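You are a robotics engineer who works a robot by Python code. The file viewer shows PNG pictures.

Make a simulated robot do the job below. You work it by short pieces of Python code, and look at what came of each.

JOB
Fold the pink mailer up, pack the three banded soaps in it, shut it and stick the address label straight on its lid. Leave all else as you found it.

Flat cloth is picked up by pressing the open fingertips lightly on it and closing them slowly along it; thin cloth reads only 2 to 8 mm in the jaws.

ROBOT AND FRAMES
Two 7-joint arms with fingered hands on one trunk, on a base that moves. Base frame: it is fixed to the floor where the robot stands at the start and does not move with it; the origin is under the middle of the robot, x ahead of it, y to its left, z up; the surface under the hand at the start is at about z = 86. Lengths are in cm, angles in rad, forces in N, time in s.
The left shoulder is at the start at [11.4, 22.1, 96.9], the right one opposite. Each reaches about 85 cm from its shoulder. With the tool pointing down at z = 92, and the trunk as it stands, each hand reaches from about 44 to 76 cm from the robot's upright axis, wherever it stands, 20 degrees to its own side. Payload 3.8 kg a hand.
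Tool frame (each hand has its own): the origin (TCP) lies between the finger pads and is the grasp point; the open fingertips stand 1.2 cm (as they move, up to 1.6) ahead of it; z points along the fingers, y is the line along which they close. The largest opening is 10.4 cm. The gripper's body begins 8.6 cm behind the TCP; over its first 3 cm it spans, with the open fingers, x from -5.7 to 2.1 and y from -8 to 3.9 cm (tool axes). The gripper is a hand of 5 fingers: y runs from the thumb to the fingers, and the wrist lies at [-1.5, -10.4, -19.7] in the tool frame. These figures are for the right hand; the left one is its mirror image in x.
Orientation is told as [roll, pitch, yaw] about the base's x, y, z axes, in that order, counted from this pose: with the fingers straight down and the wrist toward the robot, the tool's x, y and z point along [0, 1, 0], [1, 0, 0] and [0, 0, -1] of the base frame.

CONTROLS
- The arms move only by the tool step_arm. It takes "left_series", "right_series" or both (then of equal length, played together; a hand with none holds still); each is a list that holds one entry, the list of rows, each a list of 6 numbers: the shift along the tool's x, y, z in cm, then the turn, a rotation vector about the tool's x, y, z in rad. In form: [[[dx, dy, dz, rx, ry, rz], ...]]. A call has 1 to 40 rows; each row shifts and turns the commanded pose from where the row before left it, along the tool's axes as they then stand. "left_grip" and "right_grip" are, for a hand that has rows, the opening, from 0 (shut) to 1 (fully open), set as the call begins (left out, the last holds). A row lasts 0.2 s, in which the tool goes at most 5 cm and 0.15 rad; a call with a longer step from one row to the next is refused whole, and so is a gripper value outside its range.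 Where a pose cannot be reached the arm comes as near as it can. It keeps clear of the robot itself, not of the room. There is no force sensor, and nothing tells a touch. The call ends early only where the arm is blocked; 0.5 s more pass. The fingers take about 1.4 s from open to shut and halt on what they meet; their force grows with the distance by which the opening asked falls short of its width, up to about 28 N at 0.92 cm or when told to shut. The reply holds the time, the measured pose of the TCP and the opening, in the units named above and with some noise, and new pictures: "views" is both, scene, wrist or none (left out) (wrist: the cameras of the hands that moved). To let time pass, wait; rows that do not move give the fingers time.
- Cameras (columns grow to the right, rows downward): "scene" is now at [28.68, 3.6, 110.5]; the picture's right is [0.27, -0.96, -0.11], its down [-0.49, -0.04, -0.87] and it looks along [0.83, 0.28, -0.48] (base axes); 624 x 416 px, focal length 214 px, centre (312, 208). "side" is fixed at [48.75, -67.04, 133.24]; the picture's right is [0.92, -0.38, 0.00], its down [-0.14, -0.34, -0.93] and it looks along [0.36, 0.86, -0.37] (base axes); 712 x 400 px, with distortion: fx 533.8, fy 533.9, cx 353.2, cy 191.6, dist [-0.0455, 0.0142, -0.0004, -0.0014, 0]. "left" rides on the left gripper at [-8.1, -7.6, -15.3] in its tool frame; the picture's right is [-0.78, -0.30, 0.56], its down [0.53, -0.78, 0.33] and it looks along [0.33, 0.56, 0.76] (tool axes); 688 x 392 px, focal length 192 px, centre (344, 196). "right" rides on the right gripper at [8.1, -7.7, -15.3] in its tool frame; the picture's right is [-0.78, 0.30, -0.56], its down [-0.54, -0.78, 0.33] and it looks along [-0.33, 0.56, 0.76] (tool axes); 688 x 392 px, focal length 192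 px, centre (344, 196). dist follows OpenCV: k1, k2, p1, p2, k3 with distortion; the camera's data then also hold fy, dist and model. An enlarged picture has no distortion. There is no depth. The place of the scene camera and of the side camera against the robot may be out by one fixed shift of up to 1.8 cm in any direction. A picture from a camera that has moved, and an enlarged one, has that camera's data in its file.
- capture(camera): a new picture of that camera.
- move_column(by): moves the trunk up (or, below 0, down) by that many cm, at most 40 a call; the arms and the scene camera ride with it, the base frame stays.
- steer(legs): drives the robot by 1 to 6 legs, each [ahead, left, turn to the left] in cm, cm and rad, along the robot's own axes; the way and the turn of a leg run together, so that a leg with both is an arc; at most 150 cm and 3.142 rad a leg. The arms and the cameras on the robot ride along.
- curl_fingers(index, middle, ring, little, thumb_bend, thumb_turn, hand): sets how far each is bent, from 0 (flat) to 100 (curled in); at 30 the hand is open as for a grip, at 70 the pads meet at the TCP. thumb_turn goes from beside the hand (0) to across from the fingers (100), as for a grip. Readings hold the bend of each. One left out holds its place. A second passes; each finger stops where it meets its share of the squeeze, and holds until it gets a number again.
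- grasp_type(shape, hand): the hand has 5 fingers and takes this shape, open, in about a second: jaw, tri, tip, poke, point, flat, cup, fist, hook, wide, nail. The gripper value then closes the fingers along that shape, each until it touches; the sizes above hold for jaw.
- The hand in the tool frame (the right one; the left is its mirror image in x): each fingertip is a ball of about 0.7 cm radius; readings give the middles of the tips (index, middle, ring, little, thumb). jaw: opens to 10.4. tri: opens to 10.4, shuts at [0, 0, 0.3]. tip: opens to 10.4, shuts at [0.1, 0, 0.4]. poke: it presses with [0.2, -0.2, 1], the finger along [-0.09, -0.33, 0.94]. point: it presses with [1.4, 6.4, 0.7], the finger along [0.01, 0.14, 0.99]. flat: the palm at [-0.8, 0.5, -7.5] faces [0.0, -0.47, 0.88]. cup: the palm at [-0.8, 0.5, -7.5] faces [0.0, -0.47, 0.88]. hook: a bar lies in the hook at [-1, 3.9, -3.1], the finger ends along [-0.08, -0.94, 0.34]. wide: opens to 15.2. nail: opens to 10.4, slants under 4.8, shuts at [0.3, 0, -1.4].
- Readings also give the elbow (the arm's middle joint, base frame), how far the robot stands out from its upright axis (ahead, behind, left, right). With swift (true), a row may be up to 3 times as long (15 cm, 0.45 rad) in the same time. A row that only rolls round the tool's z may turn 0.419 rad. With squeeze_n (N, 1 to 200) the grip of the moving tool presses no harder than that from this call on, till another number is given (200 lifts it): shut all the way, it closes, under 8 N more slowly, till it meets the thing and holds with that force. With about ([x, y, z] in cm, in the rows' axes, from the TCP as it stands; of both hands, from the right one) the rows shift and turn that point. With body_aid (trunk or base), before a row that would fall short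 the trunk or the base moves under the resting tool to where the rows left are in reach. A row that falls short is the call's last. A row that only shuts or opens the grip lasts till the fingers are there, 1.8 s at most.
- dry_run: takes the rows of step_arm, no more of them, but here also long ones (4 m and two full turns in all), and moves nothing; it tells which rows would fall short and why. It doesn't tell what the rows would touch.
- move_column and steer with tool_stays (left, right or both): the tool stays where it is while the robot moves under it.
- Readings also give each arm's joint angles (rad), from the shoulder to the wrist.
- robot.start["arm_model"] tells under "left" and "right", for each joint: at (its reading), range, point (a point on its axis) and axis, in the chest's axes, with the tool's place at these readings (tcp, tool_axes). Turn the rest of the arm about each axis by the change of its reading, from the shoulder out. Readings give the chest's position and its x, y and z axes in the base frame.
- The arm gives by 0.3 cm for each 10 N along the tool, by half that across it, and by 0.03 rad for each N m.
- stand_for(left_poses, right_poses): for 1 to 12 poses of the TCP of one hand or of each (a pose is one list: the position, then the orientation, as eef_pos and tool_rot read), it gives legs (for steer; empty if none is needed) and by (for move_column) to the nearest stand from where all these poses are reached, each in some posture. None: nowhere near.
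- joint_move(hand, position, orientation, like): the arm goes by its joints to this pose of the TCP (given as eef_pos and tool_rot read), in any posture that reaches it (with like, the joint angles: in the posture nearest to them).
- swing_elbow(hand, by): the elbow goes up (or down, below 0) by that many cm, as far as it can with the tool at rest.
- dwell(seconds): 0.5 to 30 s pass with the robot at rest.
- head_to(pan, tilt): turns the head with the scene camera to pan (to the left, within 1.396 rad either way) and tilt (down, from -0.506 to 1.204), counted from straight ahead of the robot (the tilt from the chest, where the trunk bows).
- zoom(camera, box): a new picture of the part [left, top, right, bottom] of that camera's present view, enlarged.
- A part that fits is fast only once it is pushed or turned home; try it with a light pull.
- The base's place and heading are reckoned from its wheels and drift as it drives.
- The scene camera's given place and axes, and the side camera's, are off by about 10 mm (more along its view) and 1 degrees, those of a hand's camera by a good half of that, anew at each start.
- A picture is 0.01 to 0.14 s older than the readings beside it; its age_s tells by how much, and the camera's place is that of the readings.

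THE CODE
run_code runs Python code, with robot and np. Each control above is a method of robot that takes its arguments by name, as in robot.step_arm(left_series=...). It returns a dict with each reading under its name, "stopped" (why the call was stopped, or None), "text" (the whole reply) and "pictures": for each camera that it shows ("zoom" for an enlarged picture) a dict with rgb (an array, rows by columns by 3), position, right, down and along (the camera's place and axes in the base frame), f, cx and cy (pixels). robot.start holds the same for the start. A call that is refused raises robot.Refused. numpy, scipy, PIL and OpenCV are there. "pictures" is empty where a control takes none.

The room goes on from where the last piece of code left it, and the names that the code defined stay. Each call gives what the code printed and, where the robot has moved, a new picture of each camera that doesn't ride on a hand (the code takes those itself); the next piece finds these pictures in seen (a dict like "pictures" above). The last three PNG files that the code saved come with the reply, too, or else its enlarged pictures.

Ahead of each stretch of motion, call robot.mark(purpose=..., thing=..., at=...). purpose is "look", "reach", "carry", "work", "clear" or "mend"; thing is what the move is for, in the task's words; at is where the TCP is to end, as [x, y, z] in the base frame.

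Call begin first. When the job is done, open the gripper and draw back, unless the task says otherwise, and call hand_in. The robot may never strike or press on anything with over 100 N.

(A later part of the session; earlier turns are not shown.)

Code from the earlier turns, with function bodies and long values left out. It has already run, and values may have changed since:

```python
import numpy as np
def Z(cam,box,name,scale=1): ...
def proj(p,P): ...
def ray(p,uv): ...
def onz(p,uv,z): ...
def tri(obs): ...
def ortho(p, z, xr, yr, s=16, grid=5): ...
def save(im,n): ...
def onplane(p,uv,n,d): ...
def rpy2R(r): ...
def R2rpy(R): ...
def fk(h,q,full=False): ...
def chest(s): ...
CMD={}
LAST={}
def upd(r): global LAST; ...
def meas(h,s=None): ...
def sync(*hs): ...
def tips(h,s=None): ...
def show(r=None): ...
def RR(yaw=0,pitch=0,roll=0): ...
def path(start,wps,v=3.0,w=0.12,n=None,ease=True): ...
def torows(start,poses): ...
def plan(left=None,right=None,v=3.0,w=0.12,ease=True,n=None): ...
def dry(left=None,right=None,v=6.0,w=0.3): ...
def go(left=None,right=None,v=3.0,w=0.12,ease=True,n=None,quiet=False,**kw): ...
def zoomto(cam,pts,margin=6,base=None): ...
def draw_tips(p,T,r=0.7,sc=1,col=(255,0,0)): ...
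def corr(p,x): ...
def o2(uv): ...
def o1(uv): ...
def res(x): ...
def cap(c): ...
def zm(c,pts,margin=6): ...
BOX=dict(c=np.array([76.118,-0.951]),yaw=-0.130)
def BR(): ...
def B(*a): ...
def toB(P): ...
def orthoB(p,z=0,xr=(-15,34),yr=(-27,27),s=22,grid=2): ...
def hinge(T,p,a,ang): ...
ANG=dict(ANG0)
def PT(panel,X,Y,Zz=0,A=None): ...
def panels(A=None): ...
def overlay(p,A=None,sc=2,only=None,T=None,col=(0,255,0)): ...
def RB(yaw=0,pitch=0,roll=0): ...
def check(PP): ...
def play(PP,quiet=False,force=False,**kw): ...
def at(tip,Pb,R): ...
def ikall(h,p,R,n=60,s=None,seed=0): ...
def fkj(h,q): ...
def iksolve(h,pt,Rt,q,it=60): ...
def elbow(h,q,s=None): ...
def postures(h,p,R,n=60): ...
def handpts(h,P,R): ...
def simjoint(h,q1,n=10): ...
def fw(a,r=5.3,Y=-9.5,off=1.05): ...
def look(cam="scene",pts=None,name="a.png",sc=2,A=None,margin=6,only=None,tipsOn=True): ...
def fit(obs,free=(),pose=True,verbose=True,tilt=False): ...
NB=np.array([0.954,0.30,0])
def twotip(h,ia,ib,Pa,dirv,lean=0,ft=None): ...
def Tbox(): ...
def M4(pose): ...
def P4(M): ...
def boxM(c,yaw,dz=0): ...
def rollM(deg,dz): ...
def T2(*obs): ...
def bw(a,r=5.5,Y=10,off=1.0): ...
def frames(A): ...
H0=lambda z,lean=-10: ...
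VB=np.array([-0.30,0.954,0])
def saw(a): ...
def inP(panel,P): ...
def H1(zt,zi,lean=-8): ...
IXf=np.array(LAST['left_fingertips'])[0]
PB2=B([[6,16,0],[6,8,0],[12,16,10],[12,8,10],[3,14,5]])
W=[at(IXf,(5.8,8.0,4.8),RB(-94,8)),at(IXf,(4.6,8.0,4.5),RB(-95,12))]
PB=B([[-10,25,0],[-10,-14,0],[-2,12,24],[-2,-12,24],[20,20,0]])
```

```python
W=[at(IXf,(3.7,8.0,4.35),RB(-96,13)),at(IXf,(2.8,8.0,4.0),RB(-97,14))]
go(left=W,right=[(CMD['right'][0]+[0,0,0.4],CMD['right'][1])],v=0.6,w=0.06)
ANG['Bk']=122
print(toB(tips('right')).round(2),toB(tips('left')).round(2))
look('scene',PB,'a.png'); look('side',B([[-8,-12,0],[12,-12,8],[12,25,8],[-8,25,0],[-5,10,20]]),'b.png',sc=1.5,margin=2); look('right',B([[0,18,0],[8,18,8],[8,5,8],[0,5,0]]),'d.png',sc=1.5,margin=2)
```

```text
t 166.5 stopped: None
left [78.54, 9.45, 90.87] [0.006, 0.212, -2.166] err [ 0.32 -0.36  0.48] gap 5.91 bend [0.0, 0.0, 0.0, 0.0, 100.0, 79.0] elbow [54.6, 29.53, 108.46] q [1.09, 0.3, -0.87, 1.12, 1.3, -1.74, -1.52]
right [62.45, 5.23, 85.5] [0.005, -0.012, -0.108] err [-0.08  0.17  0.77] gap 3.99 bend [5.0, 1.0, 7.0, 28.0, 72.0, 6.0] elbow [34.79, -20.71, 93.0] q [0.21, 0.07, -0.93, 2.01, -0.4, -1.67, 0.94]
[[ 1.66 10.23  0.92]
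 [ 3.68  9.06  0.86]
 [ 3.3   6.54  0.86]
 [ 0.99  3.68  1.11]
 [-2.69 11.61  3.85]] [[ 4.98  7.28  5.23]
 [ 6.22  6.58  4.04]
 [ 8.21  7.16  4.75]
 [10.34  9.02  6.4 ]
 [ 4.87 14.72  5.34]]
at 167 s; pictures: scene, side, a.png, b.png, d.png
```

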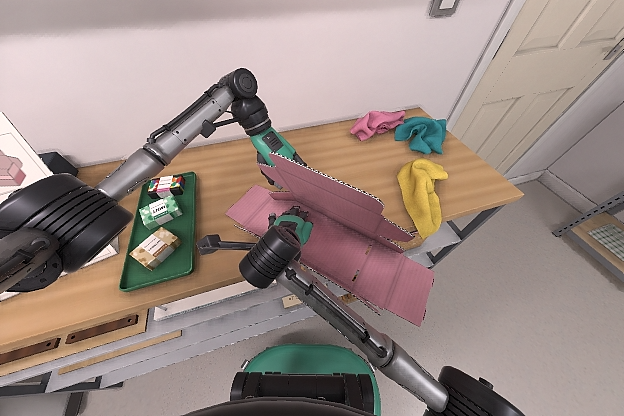

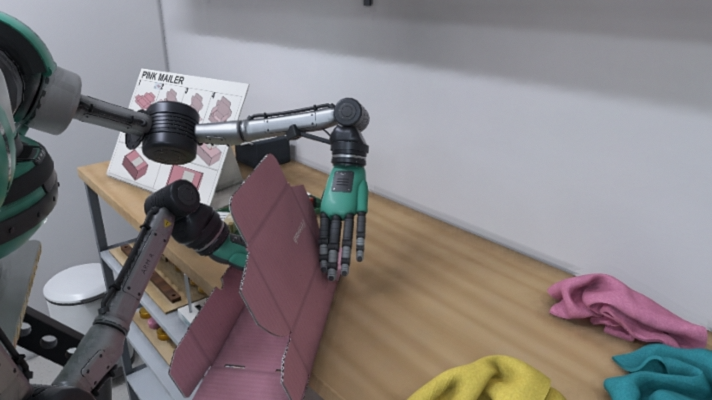

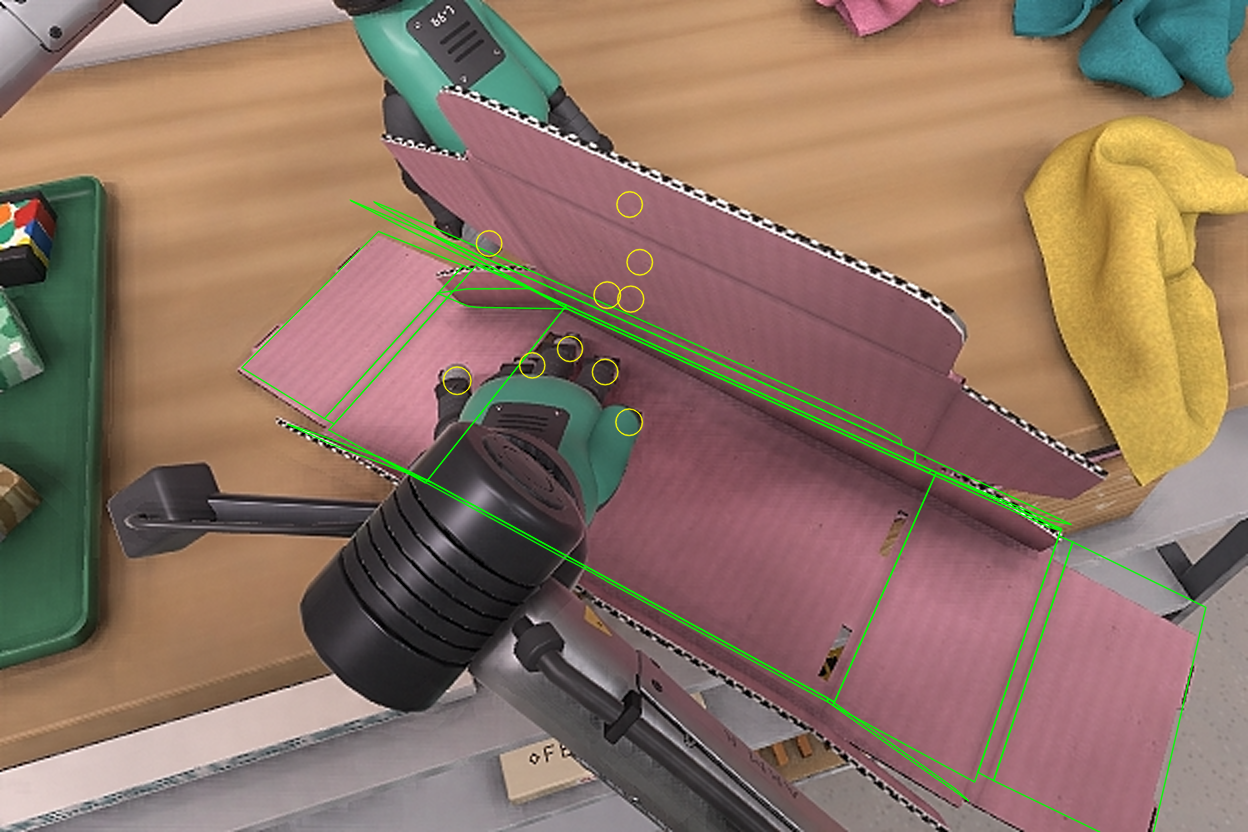

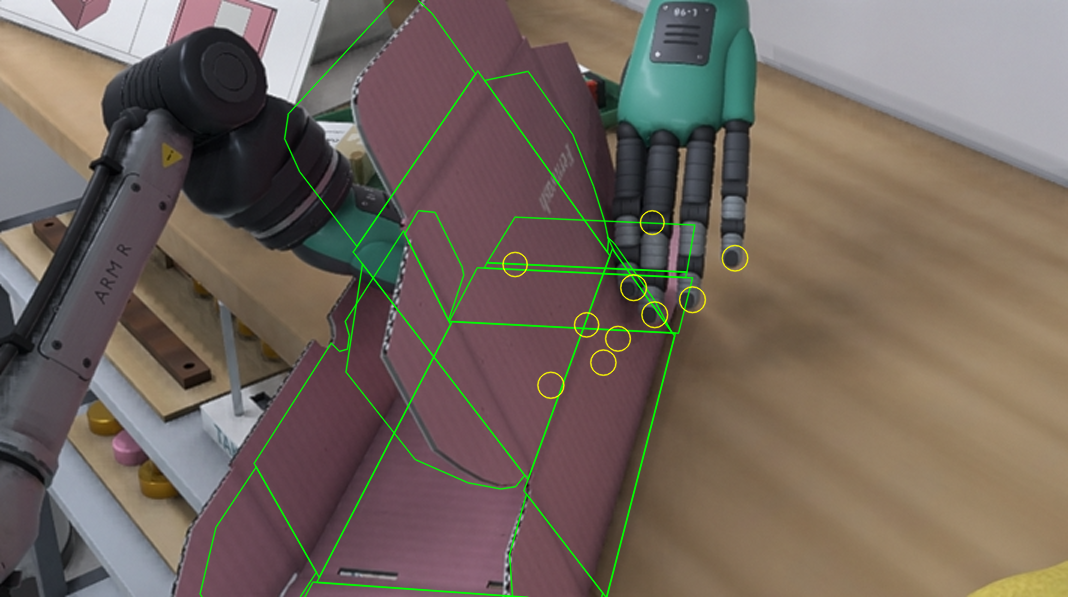

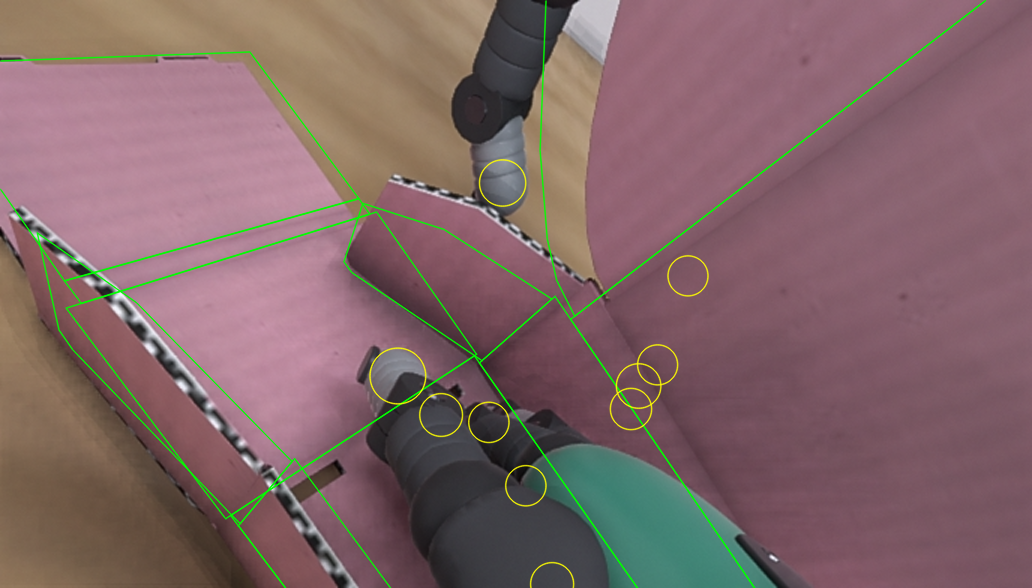

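```python
W=[at(IXf,(2.0,8.0,3.8),RB(-97,14)),at(IXf,(1.3,8.0,3.5),RB(-97,14))]
go(left=W,right=[(CMD['right'][0]+[0,0,0.7],CMD['right'][1])],v=0.5,w=0.06)
ANG['Bk']=122
print(toB(tips('right')).round(2),toB(tips('left')).round(2))
look('scene',PB,'a.png'); look('side',B([[-8,-12,0],[12,-12,8],[12,25,8],[-8,25,0],[-5,10,20]]),'b.png',sc=1.5,margin=2); look('right',B([[0,18,0],[8,18,8],[8,5,8],[0,5,0]]),'d.png',sc=1.5,margin=2)
```

```text
t 168.0 stopped: None
left [77.19, 10.45, 90.29] [0.002, 0.228, -2.179] err [ 0.28 -0.11  0.4 ] gap 6.26 bend [0.0, 0.0, 0.0, 0.0, 100.0, 79.0] elbow [53.58, 31.04, 107.56] q [1.05, 0.35, -0.87, 1.21, 1.3, -1.74, -1.5]
right [62.37, 5.16, 85.71] [0.004, 0.01, -0.102] err [-0.16  0.1   0.28] gap 3.98 bend [6.0, 3.0, 7.0, 28.0, 72.0, 6.0] elbow [35.01, -20.67, 93.29] q [0.23, 0.07, -0.93, 2.02, -0.37, -1.7, 0.93]
[[ 1.51 10.12  0.79]
 [ 3.42  9.13  0.69]
 [ 3.28  6.53  0.83]
 [ 1.01  3.64  1.2 ]
 [-2.67 11.57  3.93]] [[ 2.83  7.08  4.67]
 [ 4.23  6.85  3.43]
 [ 6.42  7.32  3.99]
 [ 8.57  9.13  5.67]
 [ 3.17 14.91  4.72]]
at 168 s; pictures: scene, side, a.png, b.png, d.png
```

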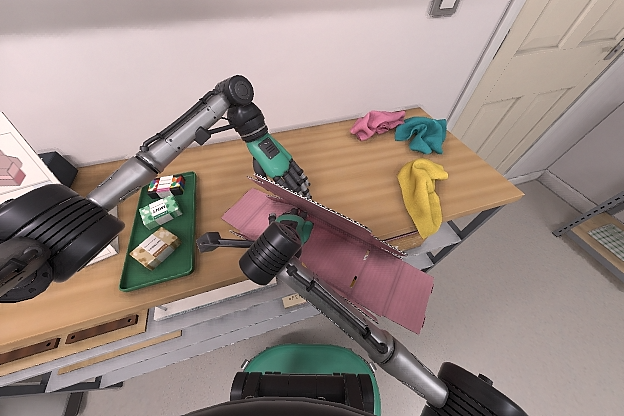

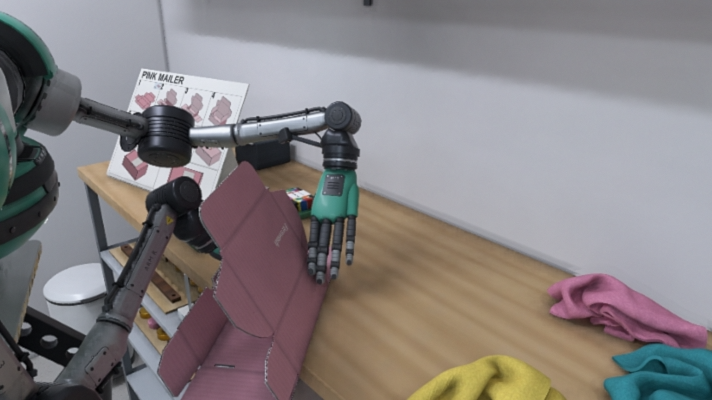

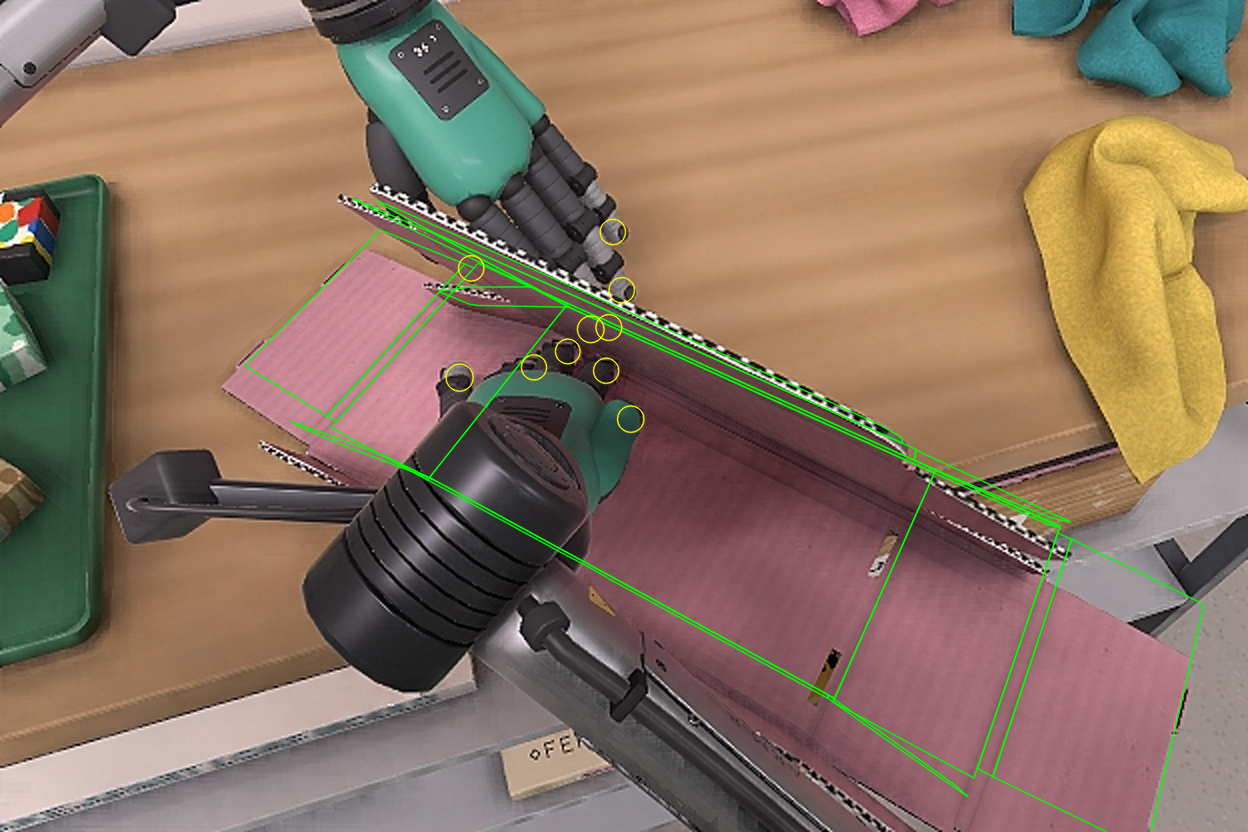

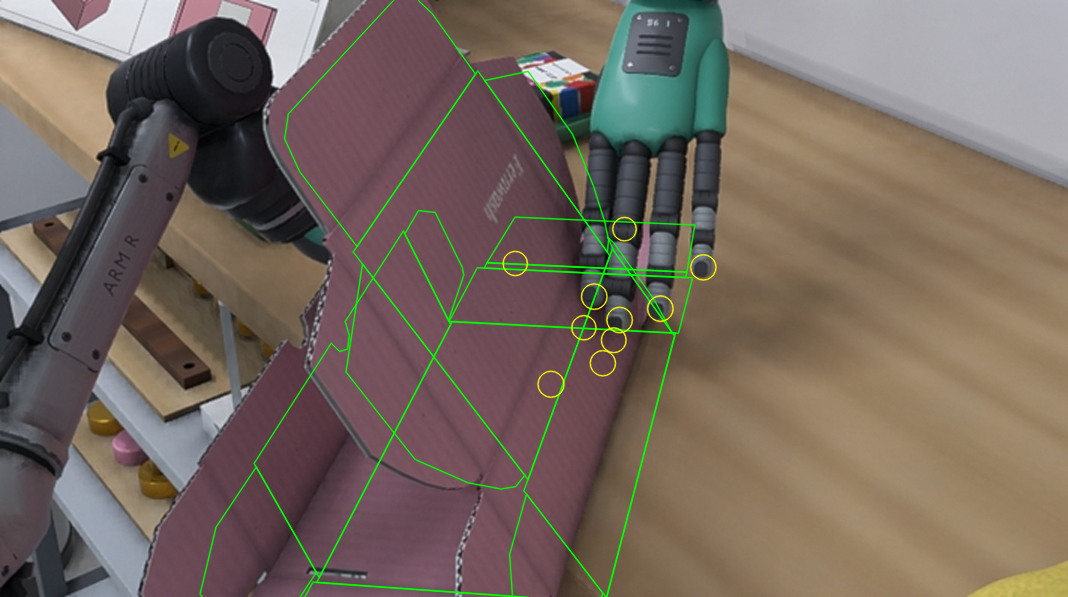

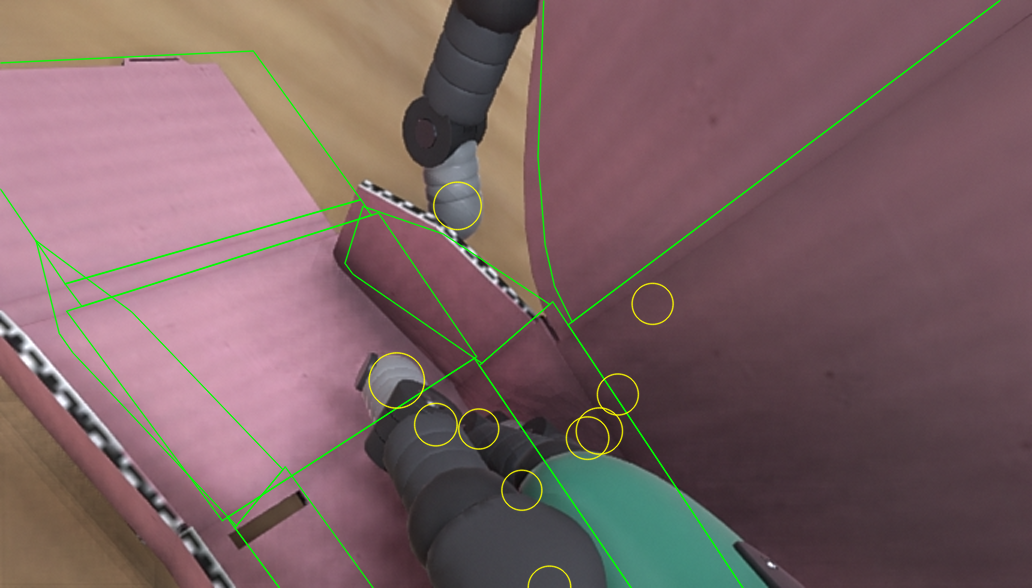

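```python
obs=[('a',(883,555),'base',3.5,-10.66),('a',(824,676),'base',-3.5,-10.66),('a',(222,387),'iL',-6.05,24.78),('a',(368,249),'iL',6.05,24.78),
('b',(336,574),'base',-3.5,-10.66),('d',(268,520),'base',-3.5,10.66),('a',(339,197),'wL',23.4,15.75),('b',(307,368),'wR',23.4,-15.75),('b',(330,232),'lid',26,-10.2)]
fit(obs,('Bk',))
print(toB(tips('right')).round(2),toB(tips('left')).round(2))
p0,R0_=CMD['left']
dv=BR()@np.array([-1.25,0,-0.95])
go(left=[(p0+dv,R0_)],v=0.5)
ANG['Bk']=133; ANG['eBL']=3
print(toB(tips('right')).round(2),toB(tips('left')).round(2))
look('scene',PB,'a.png'); look('side',B([[-8,-12,0],[12,-12,8],[12,25,8],[-8,25,0],[-10,10,20]]),'b.png',sc=1.5,margin=2)
```

```text
BOX [62.96 -1.9 ] -0.5424 {'Bk': 117.4} res [0.15 0.14 0.04 0.15 0.04 0.12 0.04 0.49 0.2 ]
[[ 3.51 10.3   0.79]
 [ 5.44  9.35  0.69]
 [ 5.35  6.75  0.83]
 [ 3.14  3.82  1.2 ]
 [-0.7  11.66  3.93]] [[ 4.89  7.29  4.67]
 [ 6.3   7.09  3.43]
 [ 8.47  7.61  3.99]
 [10.59  9.46  5.67]
 [ 5.06 15.12  4.72]]
t 169.5 stopped: None
left [76.23, 10.98, 89.44] [0.009, 0.216, -2.162] err [ 0.39 -0.22  0.5 ] gap 7.61 bend [0.0, 0.0, 0.0, 0.0, 96.0, 88.0] elbow [52.79, 31.88, 106.64] q [1.01, 0.38, -0.86, 1.27, 1.31, -1.73, -1.48]
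right [61.99, 5.28, 85.48] [-0.002, 0.019, -0.098] err [-0.54  0.22  0.05] gap 3.93 bend [7.0, 4.0, 8.0, 28.0, 72.0, 6.0] elbow [35.05, -20.87, 93.22] q [0.23, 0.07, -0.93, 2.01, -0.37, -1.7, 0.93]
[[ 3.03 10.29  0.5 ]
 [ 4.98  9.25  0.24]
 [ 4.87  6.77  0.29]
 [ 2.77  3.77  0.95]
 [-1.09 11.63  3.62]] [[ 4.16  7.23  4.18]
 [ 5.47  7.1   2.73]
 [ 7.54  7.61  3.29]
 [ 9.61  9.51  4.95]
 [ 4.72 16.13  3.48]]
at 170 s; pictures: scene, side, a.png, b.png
```

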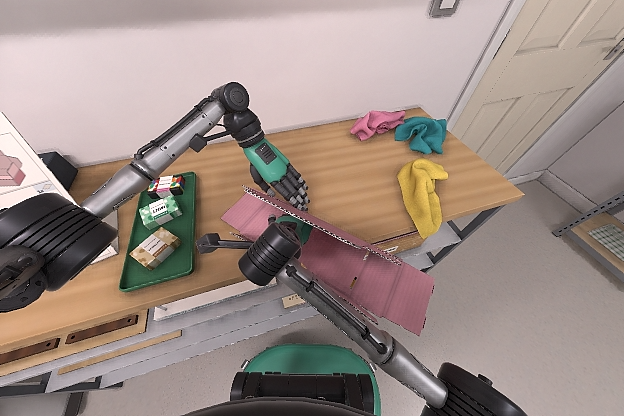

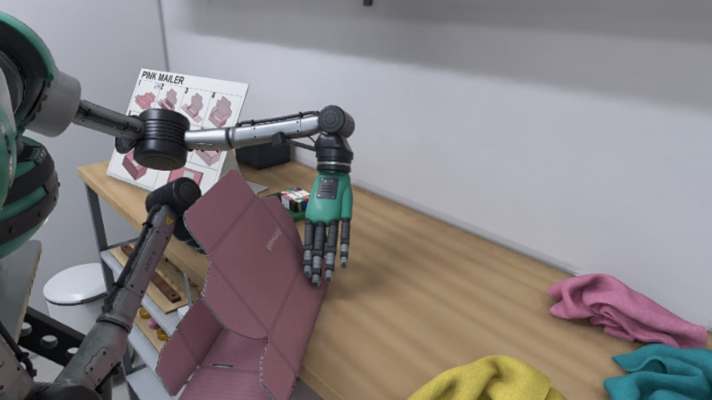

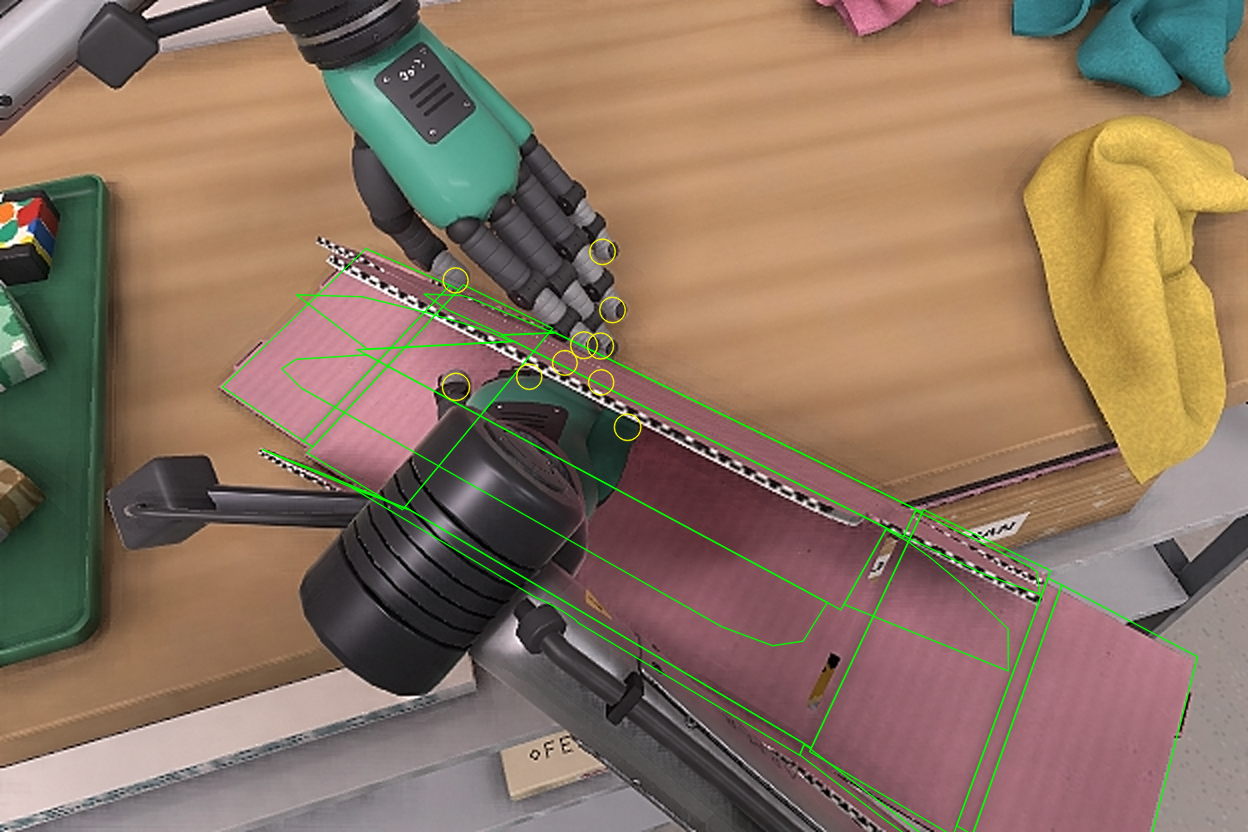

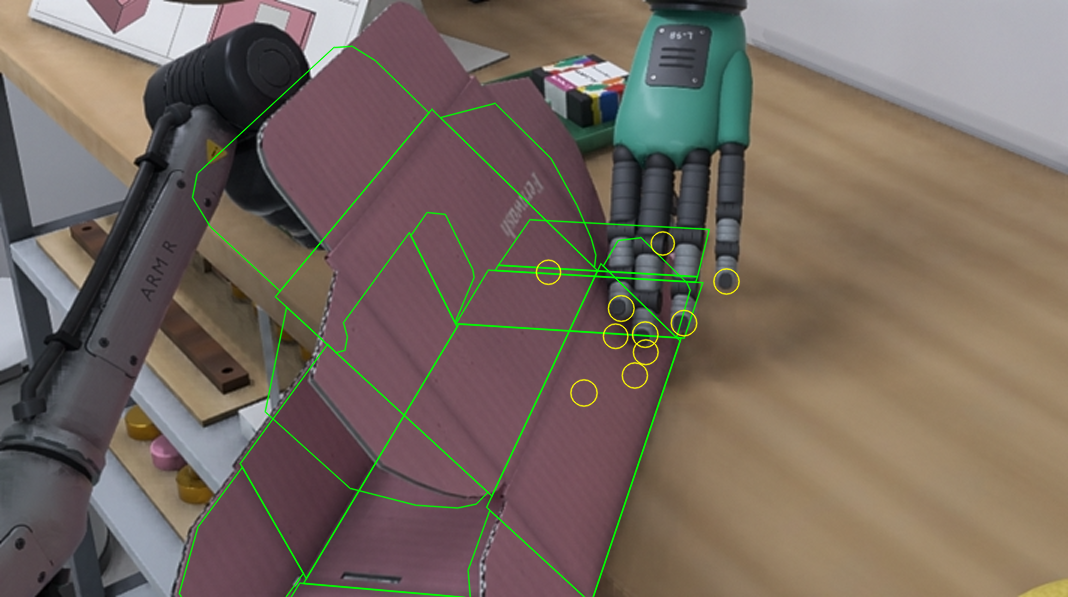

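```python
MIDl=np.array([1.15,10.61,-1.87])
p0,R0_=CMD['left']; print(toB(p0+R0_@MIDl).round(2),toB(p0+R0_@IXf).round(2))
pr,Rr=CMD['right']
go(left=[at(MIDl,(3.9,7.3,3.3),R0_),at(MIDl,(3.0,7.3,3.45),R0_)],right=[(pr+BR()@np.array([-1.2,0,-0.25]),Rr)],v=0.45)
print(toB(tips('right')).round(2),toB(tips('left')).round(2))
look('scene',PB,'a.png'); look('side',B([[-8,-12,0],[12,-12,8],[12,25,8],[-8,25,0],[-10,10,20]]),'b.png',sc=1.5,margin=2)
```

```text
[4.33 7.06 1.76] [2.09 8.18 2.55]
t 171.4 stopped: None
left [75.24, 11.75, 90.91] [0.007, 0.236, -2.176] err [ 0.41 -0.35  0.28] gap 5.95 bend [0.0, 0.0, 0.0, 0.0, 100.0, 73.0] elbow [52.2, 33.38, 106.83] q [1.0, 0.43, -0.84, 1.36, 1.32, -1.76, -1.45]
right [61.11, 6.04, 85.46] [0.001, 0.015, -0.087] err [-0.39  0.36  0.28] gap 3.85 bend [6.0, 3.0, 7.0, 28.0, 72.0, 6.0] elbow [34.47, -20.67, 93.06] q [0.22, 0.07, -0.96, 2.02, -0.39, -1.7, 0.94]
[[ 1.78 10.79  0.47]
 [ 3.8   9.73  0.43]
 [ 3.7   7.1   0.4 ]
 [ 1.64  4.04  0.94]
 [-2.31 11.84  3.64]] [[ 2.74  8.14  4.67]
 [ 3.96  7.11  3.94]
 [ 6.15  7.72  4.55]
 [ 8.26  9.51  6.26]
 [ 2.27 15.51  5.16]]
at 172 s; pictures: scene, side, a.png, b.png
```

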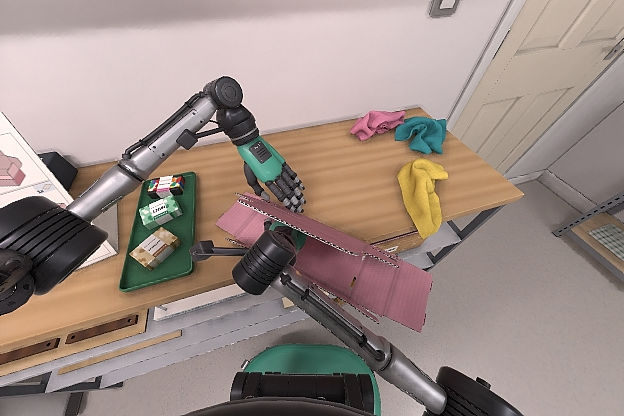

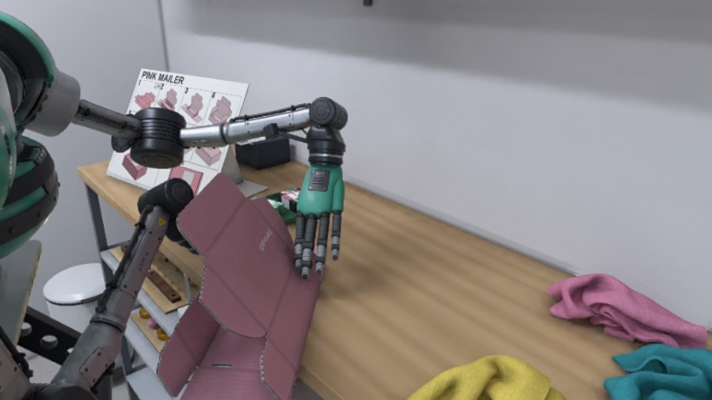

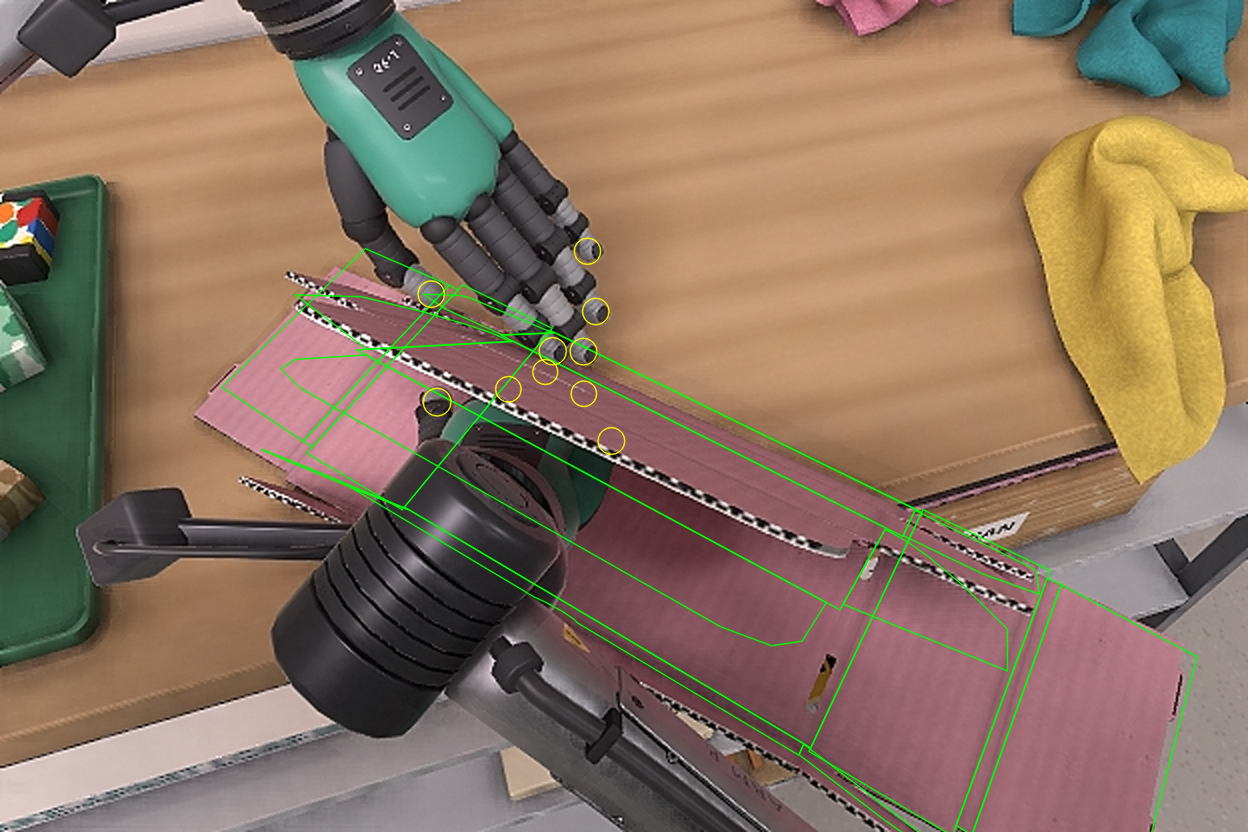

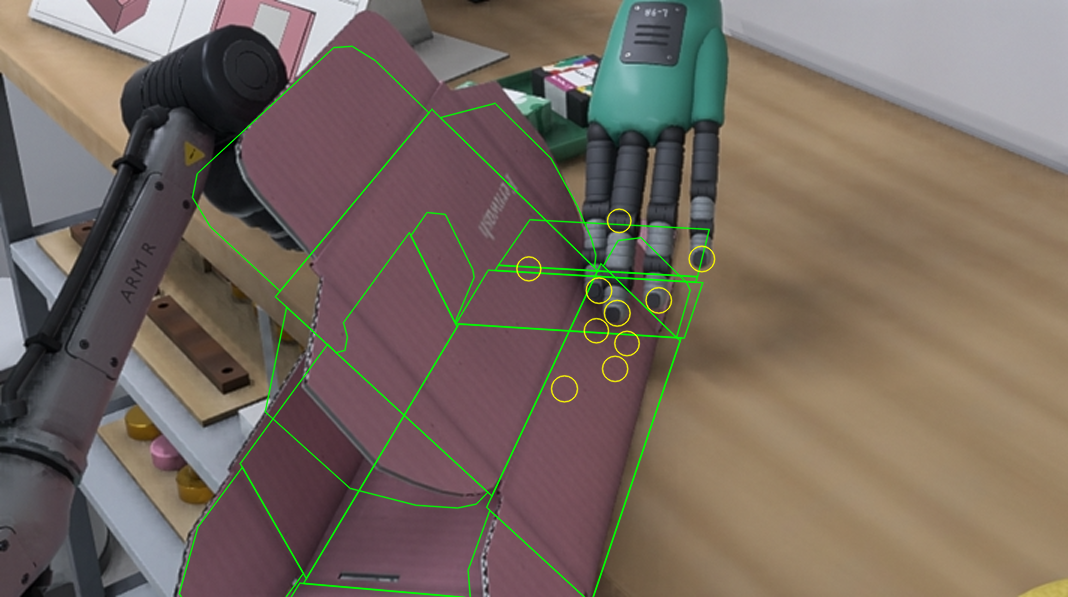

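```python
obs=[('a',(822,681),'base',-3.5,-10.66),('a',(195,416),'iL',-6.05,24.78),('a',(335,267),'iL',6.05,24.78),
('b',(369,577),'base',-3.5,-10.66),('a',(287,273),'wL',23.4,15.75),('b',(304,382),'wR',23.4,-15.75),('a',(1032,610),'wR',23.4,-15.75),('b',(310,262),'lid',26,-10.2)]
fit(obs,('Bk','roll','pitch','dz'))
print(BOX['c']@NB[:2], BOX['c']@VB[:2])
print(toB(tips('right')).round(2),toB(tips('left')).round(2))
p0,R0_=CMD['left']; pr,Rr=CMD['right']; ftR=np.array(LAST['right_fingertips'])
print('cmd right tips',toB(pr+ftR@Rr.T).round(2)); print(np.degrees(R2rpy(BR().T@Rr)).round(1),np.degrees(R2rpy(BR().T@R0_)).round(1))
```

```text
BOX [62.4  -1.26] -0.4901 {'Bk': 125.3, 'roll': -0.2, 'pitch': 0.4, 'dz': -0.1} res [0.02 0.02 0.05 0.04 0.08 0.04 0.05 0.09]
59.14746566513957 -19.923720128157463
[[ 3.14 10.39  0.47]
 [ 5.11  9.22  0.43]
 [ 4.86  6.61  0.4 ]
 [ 2.65  3.65  0.94]
 [-0.89 11.65  3.64]] [[ 3.96  7.7   4.67]
 [ 5.13  6.6   3.94]
 [ 7.35  7.1   4.55]
 [ 9.54  8.78  6.26]
 [ 3.88 15.08  5.16]]
cmd right tips [[ 3.75 10.14  0.01]
 [ 5.7   8.95 -0.06]
 [ 5.41  6.34 -0.05]
 [ 3.16  3.42  0.55]
 [-0.2  11.5   3.24]]
[ 0.   2.  22.2] [  0.   14.  -98.8]
at 172 s; pictures: none, as the robot has not moved
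```

```python
D=np.array([6.9,5.5,0])
L1=at(IXf,(4.2,7.9,4.9),RB(-94,14)); L2=at(IXf,(5.8,7.9,5.0),RB(-86,14))
R1=(pr+BR()@np.array([0.1,0,0.15]),Rr); R2=(pr+BR()@np.array([0.15,0,0.45]),Rr)
L3=(at(IXf,(5.8,7.9,5.0),RB(-82,14))[0]+D,RB(-82,14)); R3=(R2[0]+D,Rr)
dry(left=[L1,L2,L3],right=[R1,R2,R3])
robot.mark(purpose="carry",thing="pink mailer: slide it back onto the bench",at=list(map(float,L3[0])))
go(left=[L1,L2],right=[R1,R2],v=1.0,w=0.07)
print(toB(tips('right')).round(2),toB(tips('left')).round(2))
ANG.update(Bk=100,roll=0,pitch=0,dz=0)
look('scene',PB,'a.png'); look('side',B([[-8,-12,0],[12,-12,8],[12,25,8],[-8,25,0],[-10,10,20]]),'b.png',sc=1.5,margin=2)
```

```text
every row is in reach
left fingertips at the last pose, as now bent (base frame): [[79.1, 7.9, 91.5], [80.1, 6.7, 90.8], [82.3, 6.7, 91.3], [84.9, 7.7, 93.0], [80.8, 15.1, 92.1]]
right fingertips at the last pose, as now bent (base frame): [[77.5, 11.3, 86.9], [78.6, 9.5, 86.7], [77.1, 7.2, 86.8], [73.8, 5.7, 87.4], [74.6, 14.5, 90.1]]
t 173.0 stopped: None
left [76.34, 11.44, 91.55] [-0.005, 0.238, -1.993] err [-0.   -0.05  0.16] gap 6.19 bend [0.0, 0.0, 0.0, 0.0, 100.0, 72.0] elbow [52.37, 32.71, 106.83] q [1.0, 0.41, -0.82, 1.34, 1.29, -1.72, -1.29]
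right [61.44, 5.7, 85.74] [0.001, 0.035, -0.096] err [-0.19  0.09  0.11] gap 3.8 bend [7.0, 2.0, 8.0, 28.0, 72.0, 6.0] elbow [34.83, -20.3, 92.91] q [0.22, 0.06, -0.94, 2.02, -0.37, -1.72, 0.92]
[[ 3.68 10.19  0.53]
 [ 5.76  8.86  0.61]
 [ 5.27  6.19  0.41]
 [ 3.12  3.46  1.1 ]
 [-0.3  11.51  3.81]] [[ 5.66  7.25  5.73]
 [ 8.21  7.18  4.56]
 [10.35  7.91  5.13]
 [12.22  9.97  6.82]
 [ 5.34 14.98  5.93]]
at 173 s; pictures: scene, side, a.png, b.png
```

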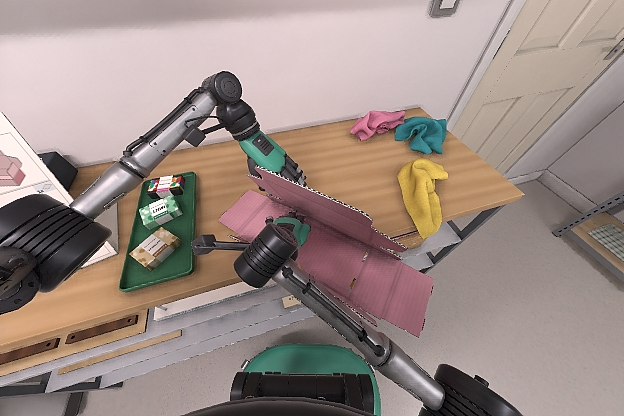

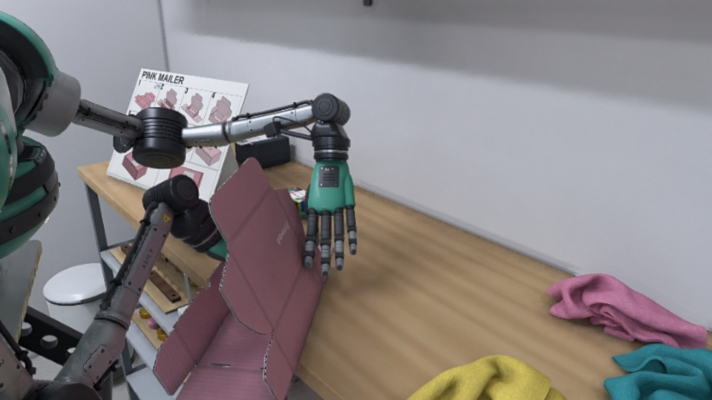

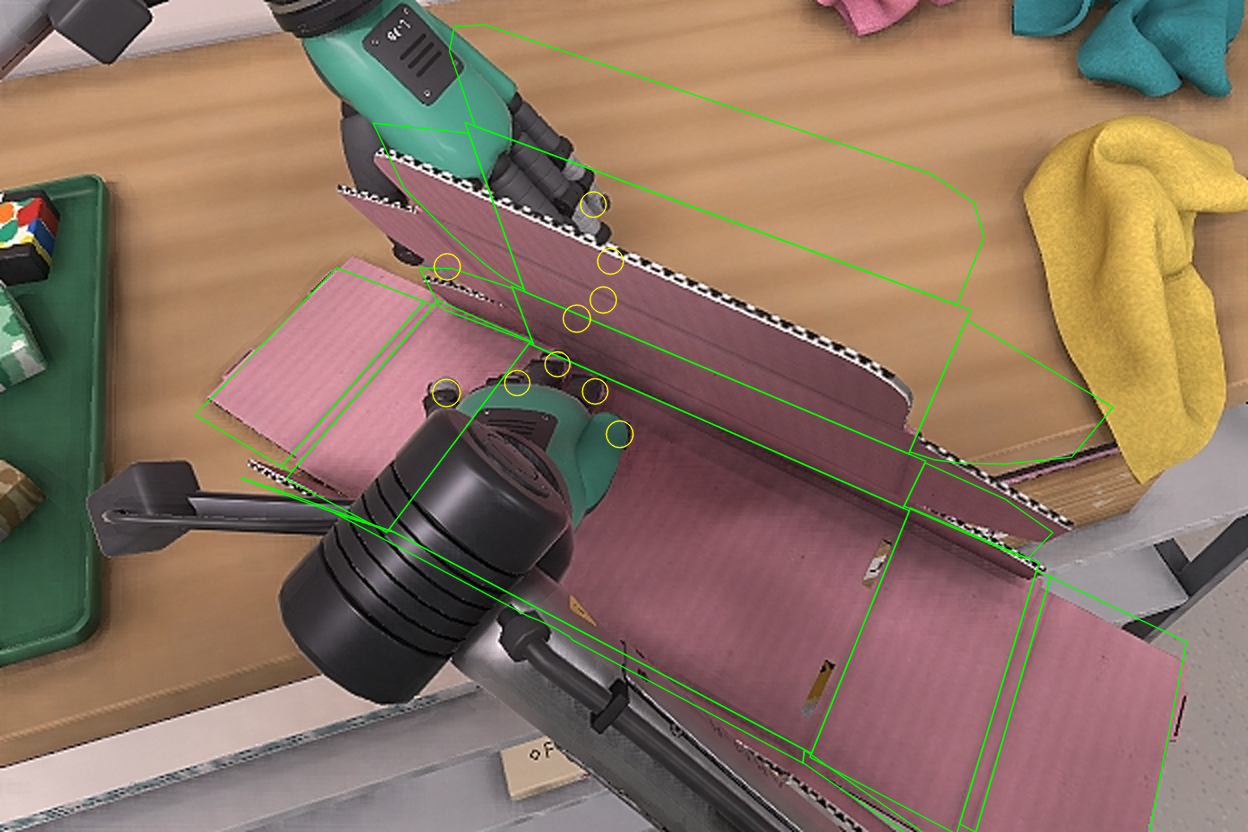

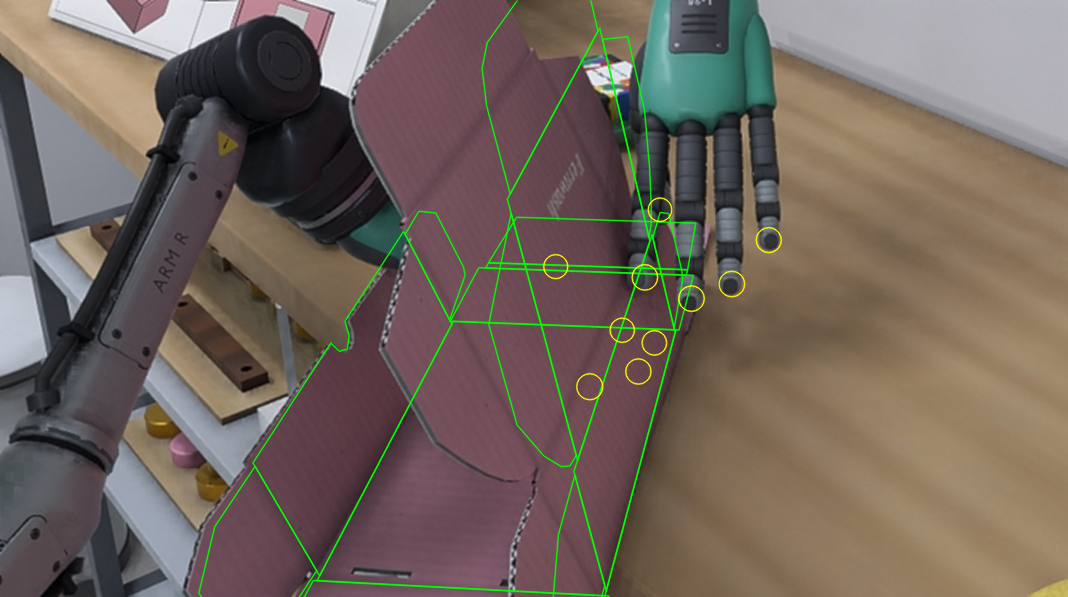

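```python
L3=(at(IXf,(6.2,7.9,5.0),RB(-84,14))[0]+D,RB(-84,14)); R3=(R2[0]+D+[0,0,0.12],Rr)
go(left=[L3],right=[R3],v=1.2,w=0.07)
BOX['c']=BOX['c']+D[:2]; ANG['Bk']=106
print(toB(tips('right')).round(2),toB(tips('left')).round(2))
PB=B([[-10,25,0],[-8,-25,0],[6,-25,0],[-2,12,24],[-2,-12,24],[14,22,0]])
look('scene',PB,'a.png'); look('side',B([[-8,-12,0],[12,-12,8],[12,25,8],[-8,25,0],[-5,10,20],[0,-25,0]]),'b.png',sc=1.5,margin=2)
```

```text
t 175.3 stopped: None
left [83.25, 16.96, 91.33] [-0.002, 0.243, -1.953] err [-0.05 -0.02 -0.06] gap 5.48 bend [3.0, 0.0, 0.0, 0.0, 100.0, 71.0] elbow [55.15, 30.64, 110.88] q [1.17, 0.33, -0.82, 0.9, 1.26, -1.7, -1.54]
right [68.25, 11.19, 85.77] [0.0, 0.035, -0.102] err [-0.28  0.08  0.02] gap 3.83 bend [9.0, 2.0, 10.0, 28.0, 72.0, 6.0] elbow [43.49, -17.1, 96.52] q [0.54, -0.05, -1.01, 1.66, -0.17, -1.68, 1.07]
[[ 3.36  9.94  0.32]
 [ 5.82  8.69  0.77]
 [ 5.08  5.98  0.39]
 [ 3.03  3.37  1.14]
 [-0.34 11.44  3.83]] [[ 6.48  8.13  4.78]
 [ 8.62  7.28  4.29]
 [10.74  8.1   4.87]
 [12.52 10.22  6.58]
 [ 5.44 14.96  5.69]]
at 176 s; pictures: scene, side, a.png, b.png
```

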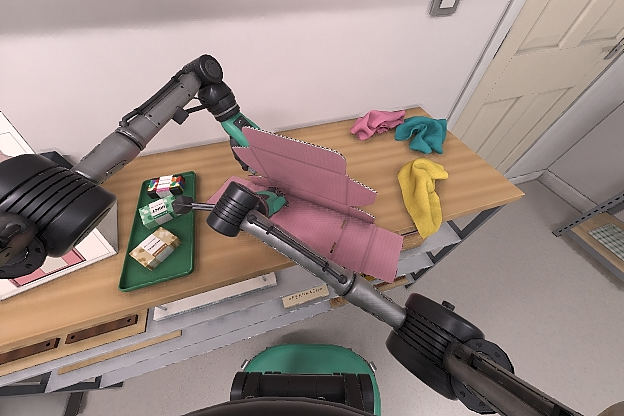

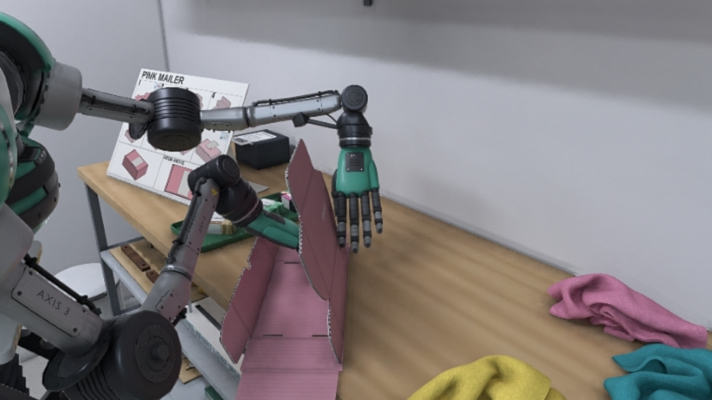

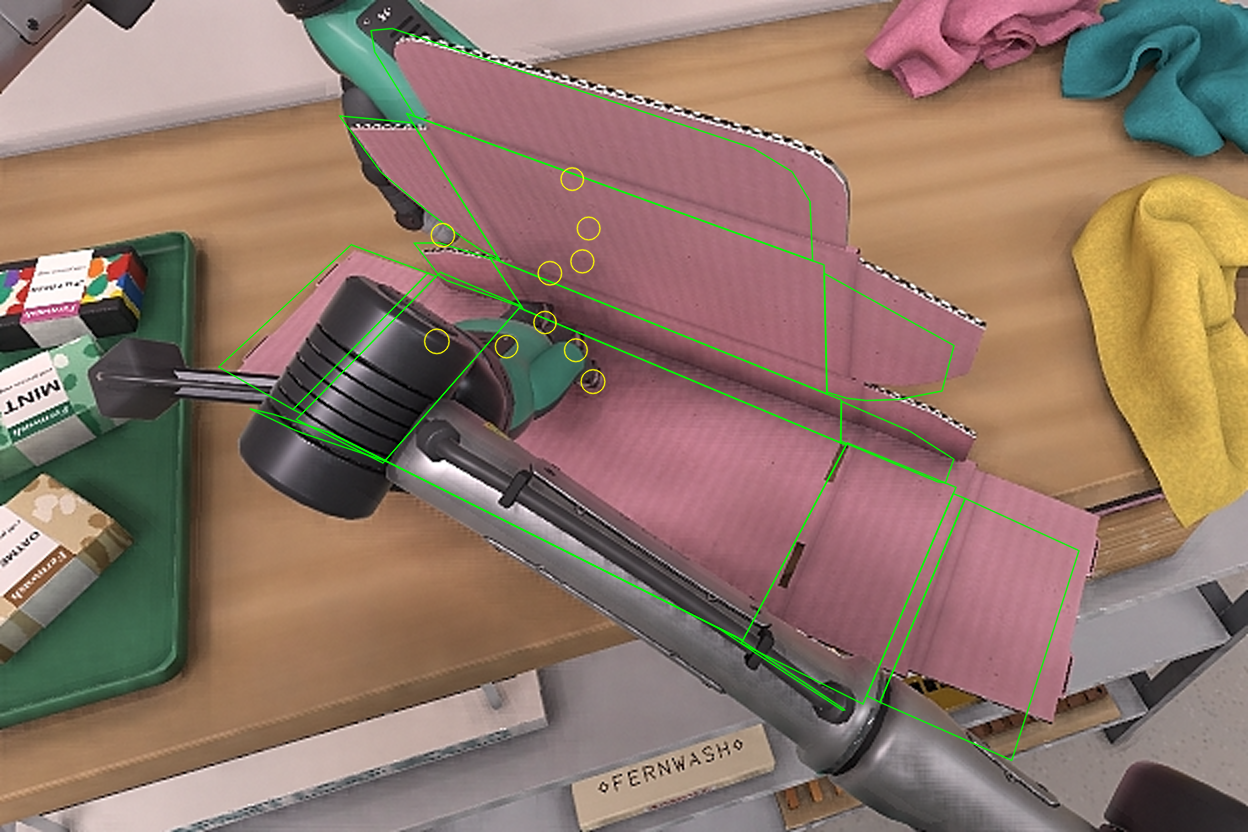

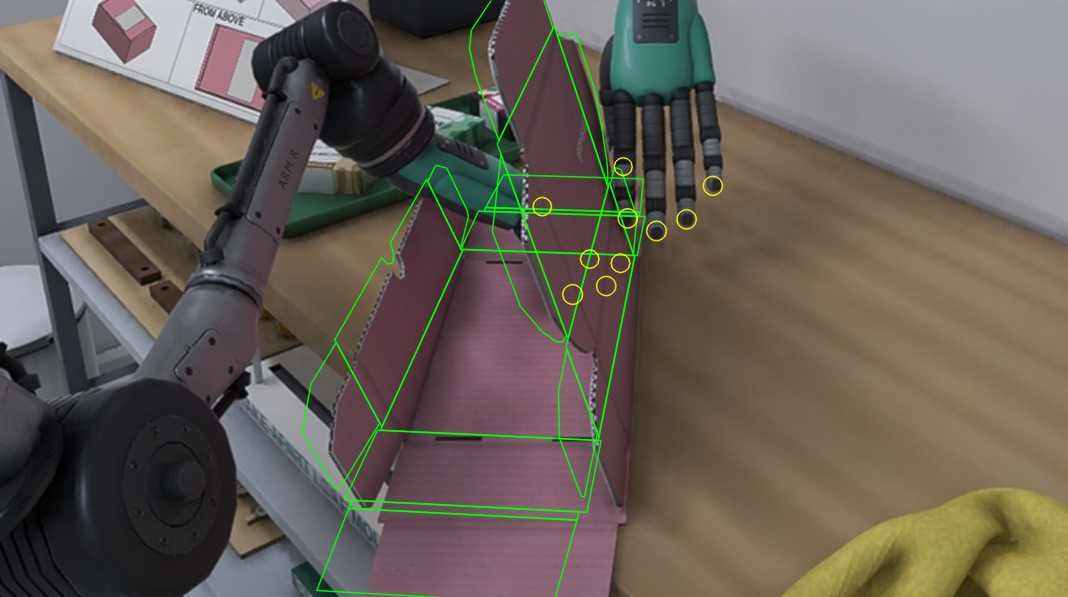

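```python
obs=[('a',(792,564),'base',-3.5,-10.66),('a',(834,462),'base',3.5,-10.66),('a',(1054,721),'iR',-6.05,-24.78),('a',(1101,513),'iR',6.05,-24.78),('a',(352,250),'iL',6.05,24.78),
('b',(458,438),'base',-3.5,-10.66),('b',(504,262),'base',-3.5,10.66),('a',(351,124),'wL',23.4,15.75),('a',(985,324),'wR',23.4,-15.75),('b',(626,523),'oR',6.8,-17.8),('b',(378,522),'oR',-6.8,-17.8)]
fit(obs,('Bk',))
print(BOX['c']@NB[:2], BOX['c']@VB[:2])
print(toB(tips('right')).round(2),toB(tips('left')).round(2))
from matplotlib.path import Path as MPath
```

```text
BOX [69.85  2.89] -0.4265 {'Bk': 107.2} res [0.02 0.16 0.05 0.09 0.11 0.04 0.03 0.04 0.06 0.19 0.25]
67.50549928577364 -18.199838414540167
[[ 2.92 10.7   0.32]
 [ 5.3   9.3   0.77]
 [ 4.39  6.64  0.39]
 [ 2.17  4.17  1.14]
 [-0.68 12.44  3.83]] [[ 5.92  8.7   4.78]
 [ 8.    7.72  4.29]
 [10.17  8.4   4.87]
 [12.08 10.4   6.58]
 [ 5.32 15.58  5.69]]
Traceback (most recent call last):
  File "code96", line 7, in <module>
    from matplotlib.path import Path as MPath
ModuleNotFoundError: No module named 'matplotlib'
at 176 s; pictures: none, as the robot has not moved
```

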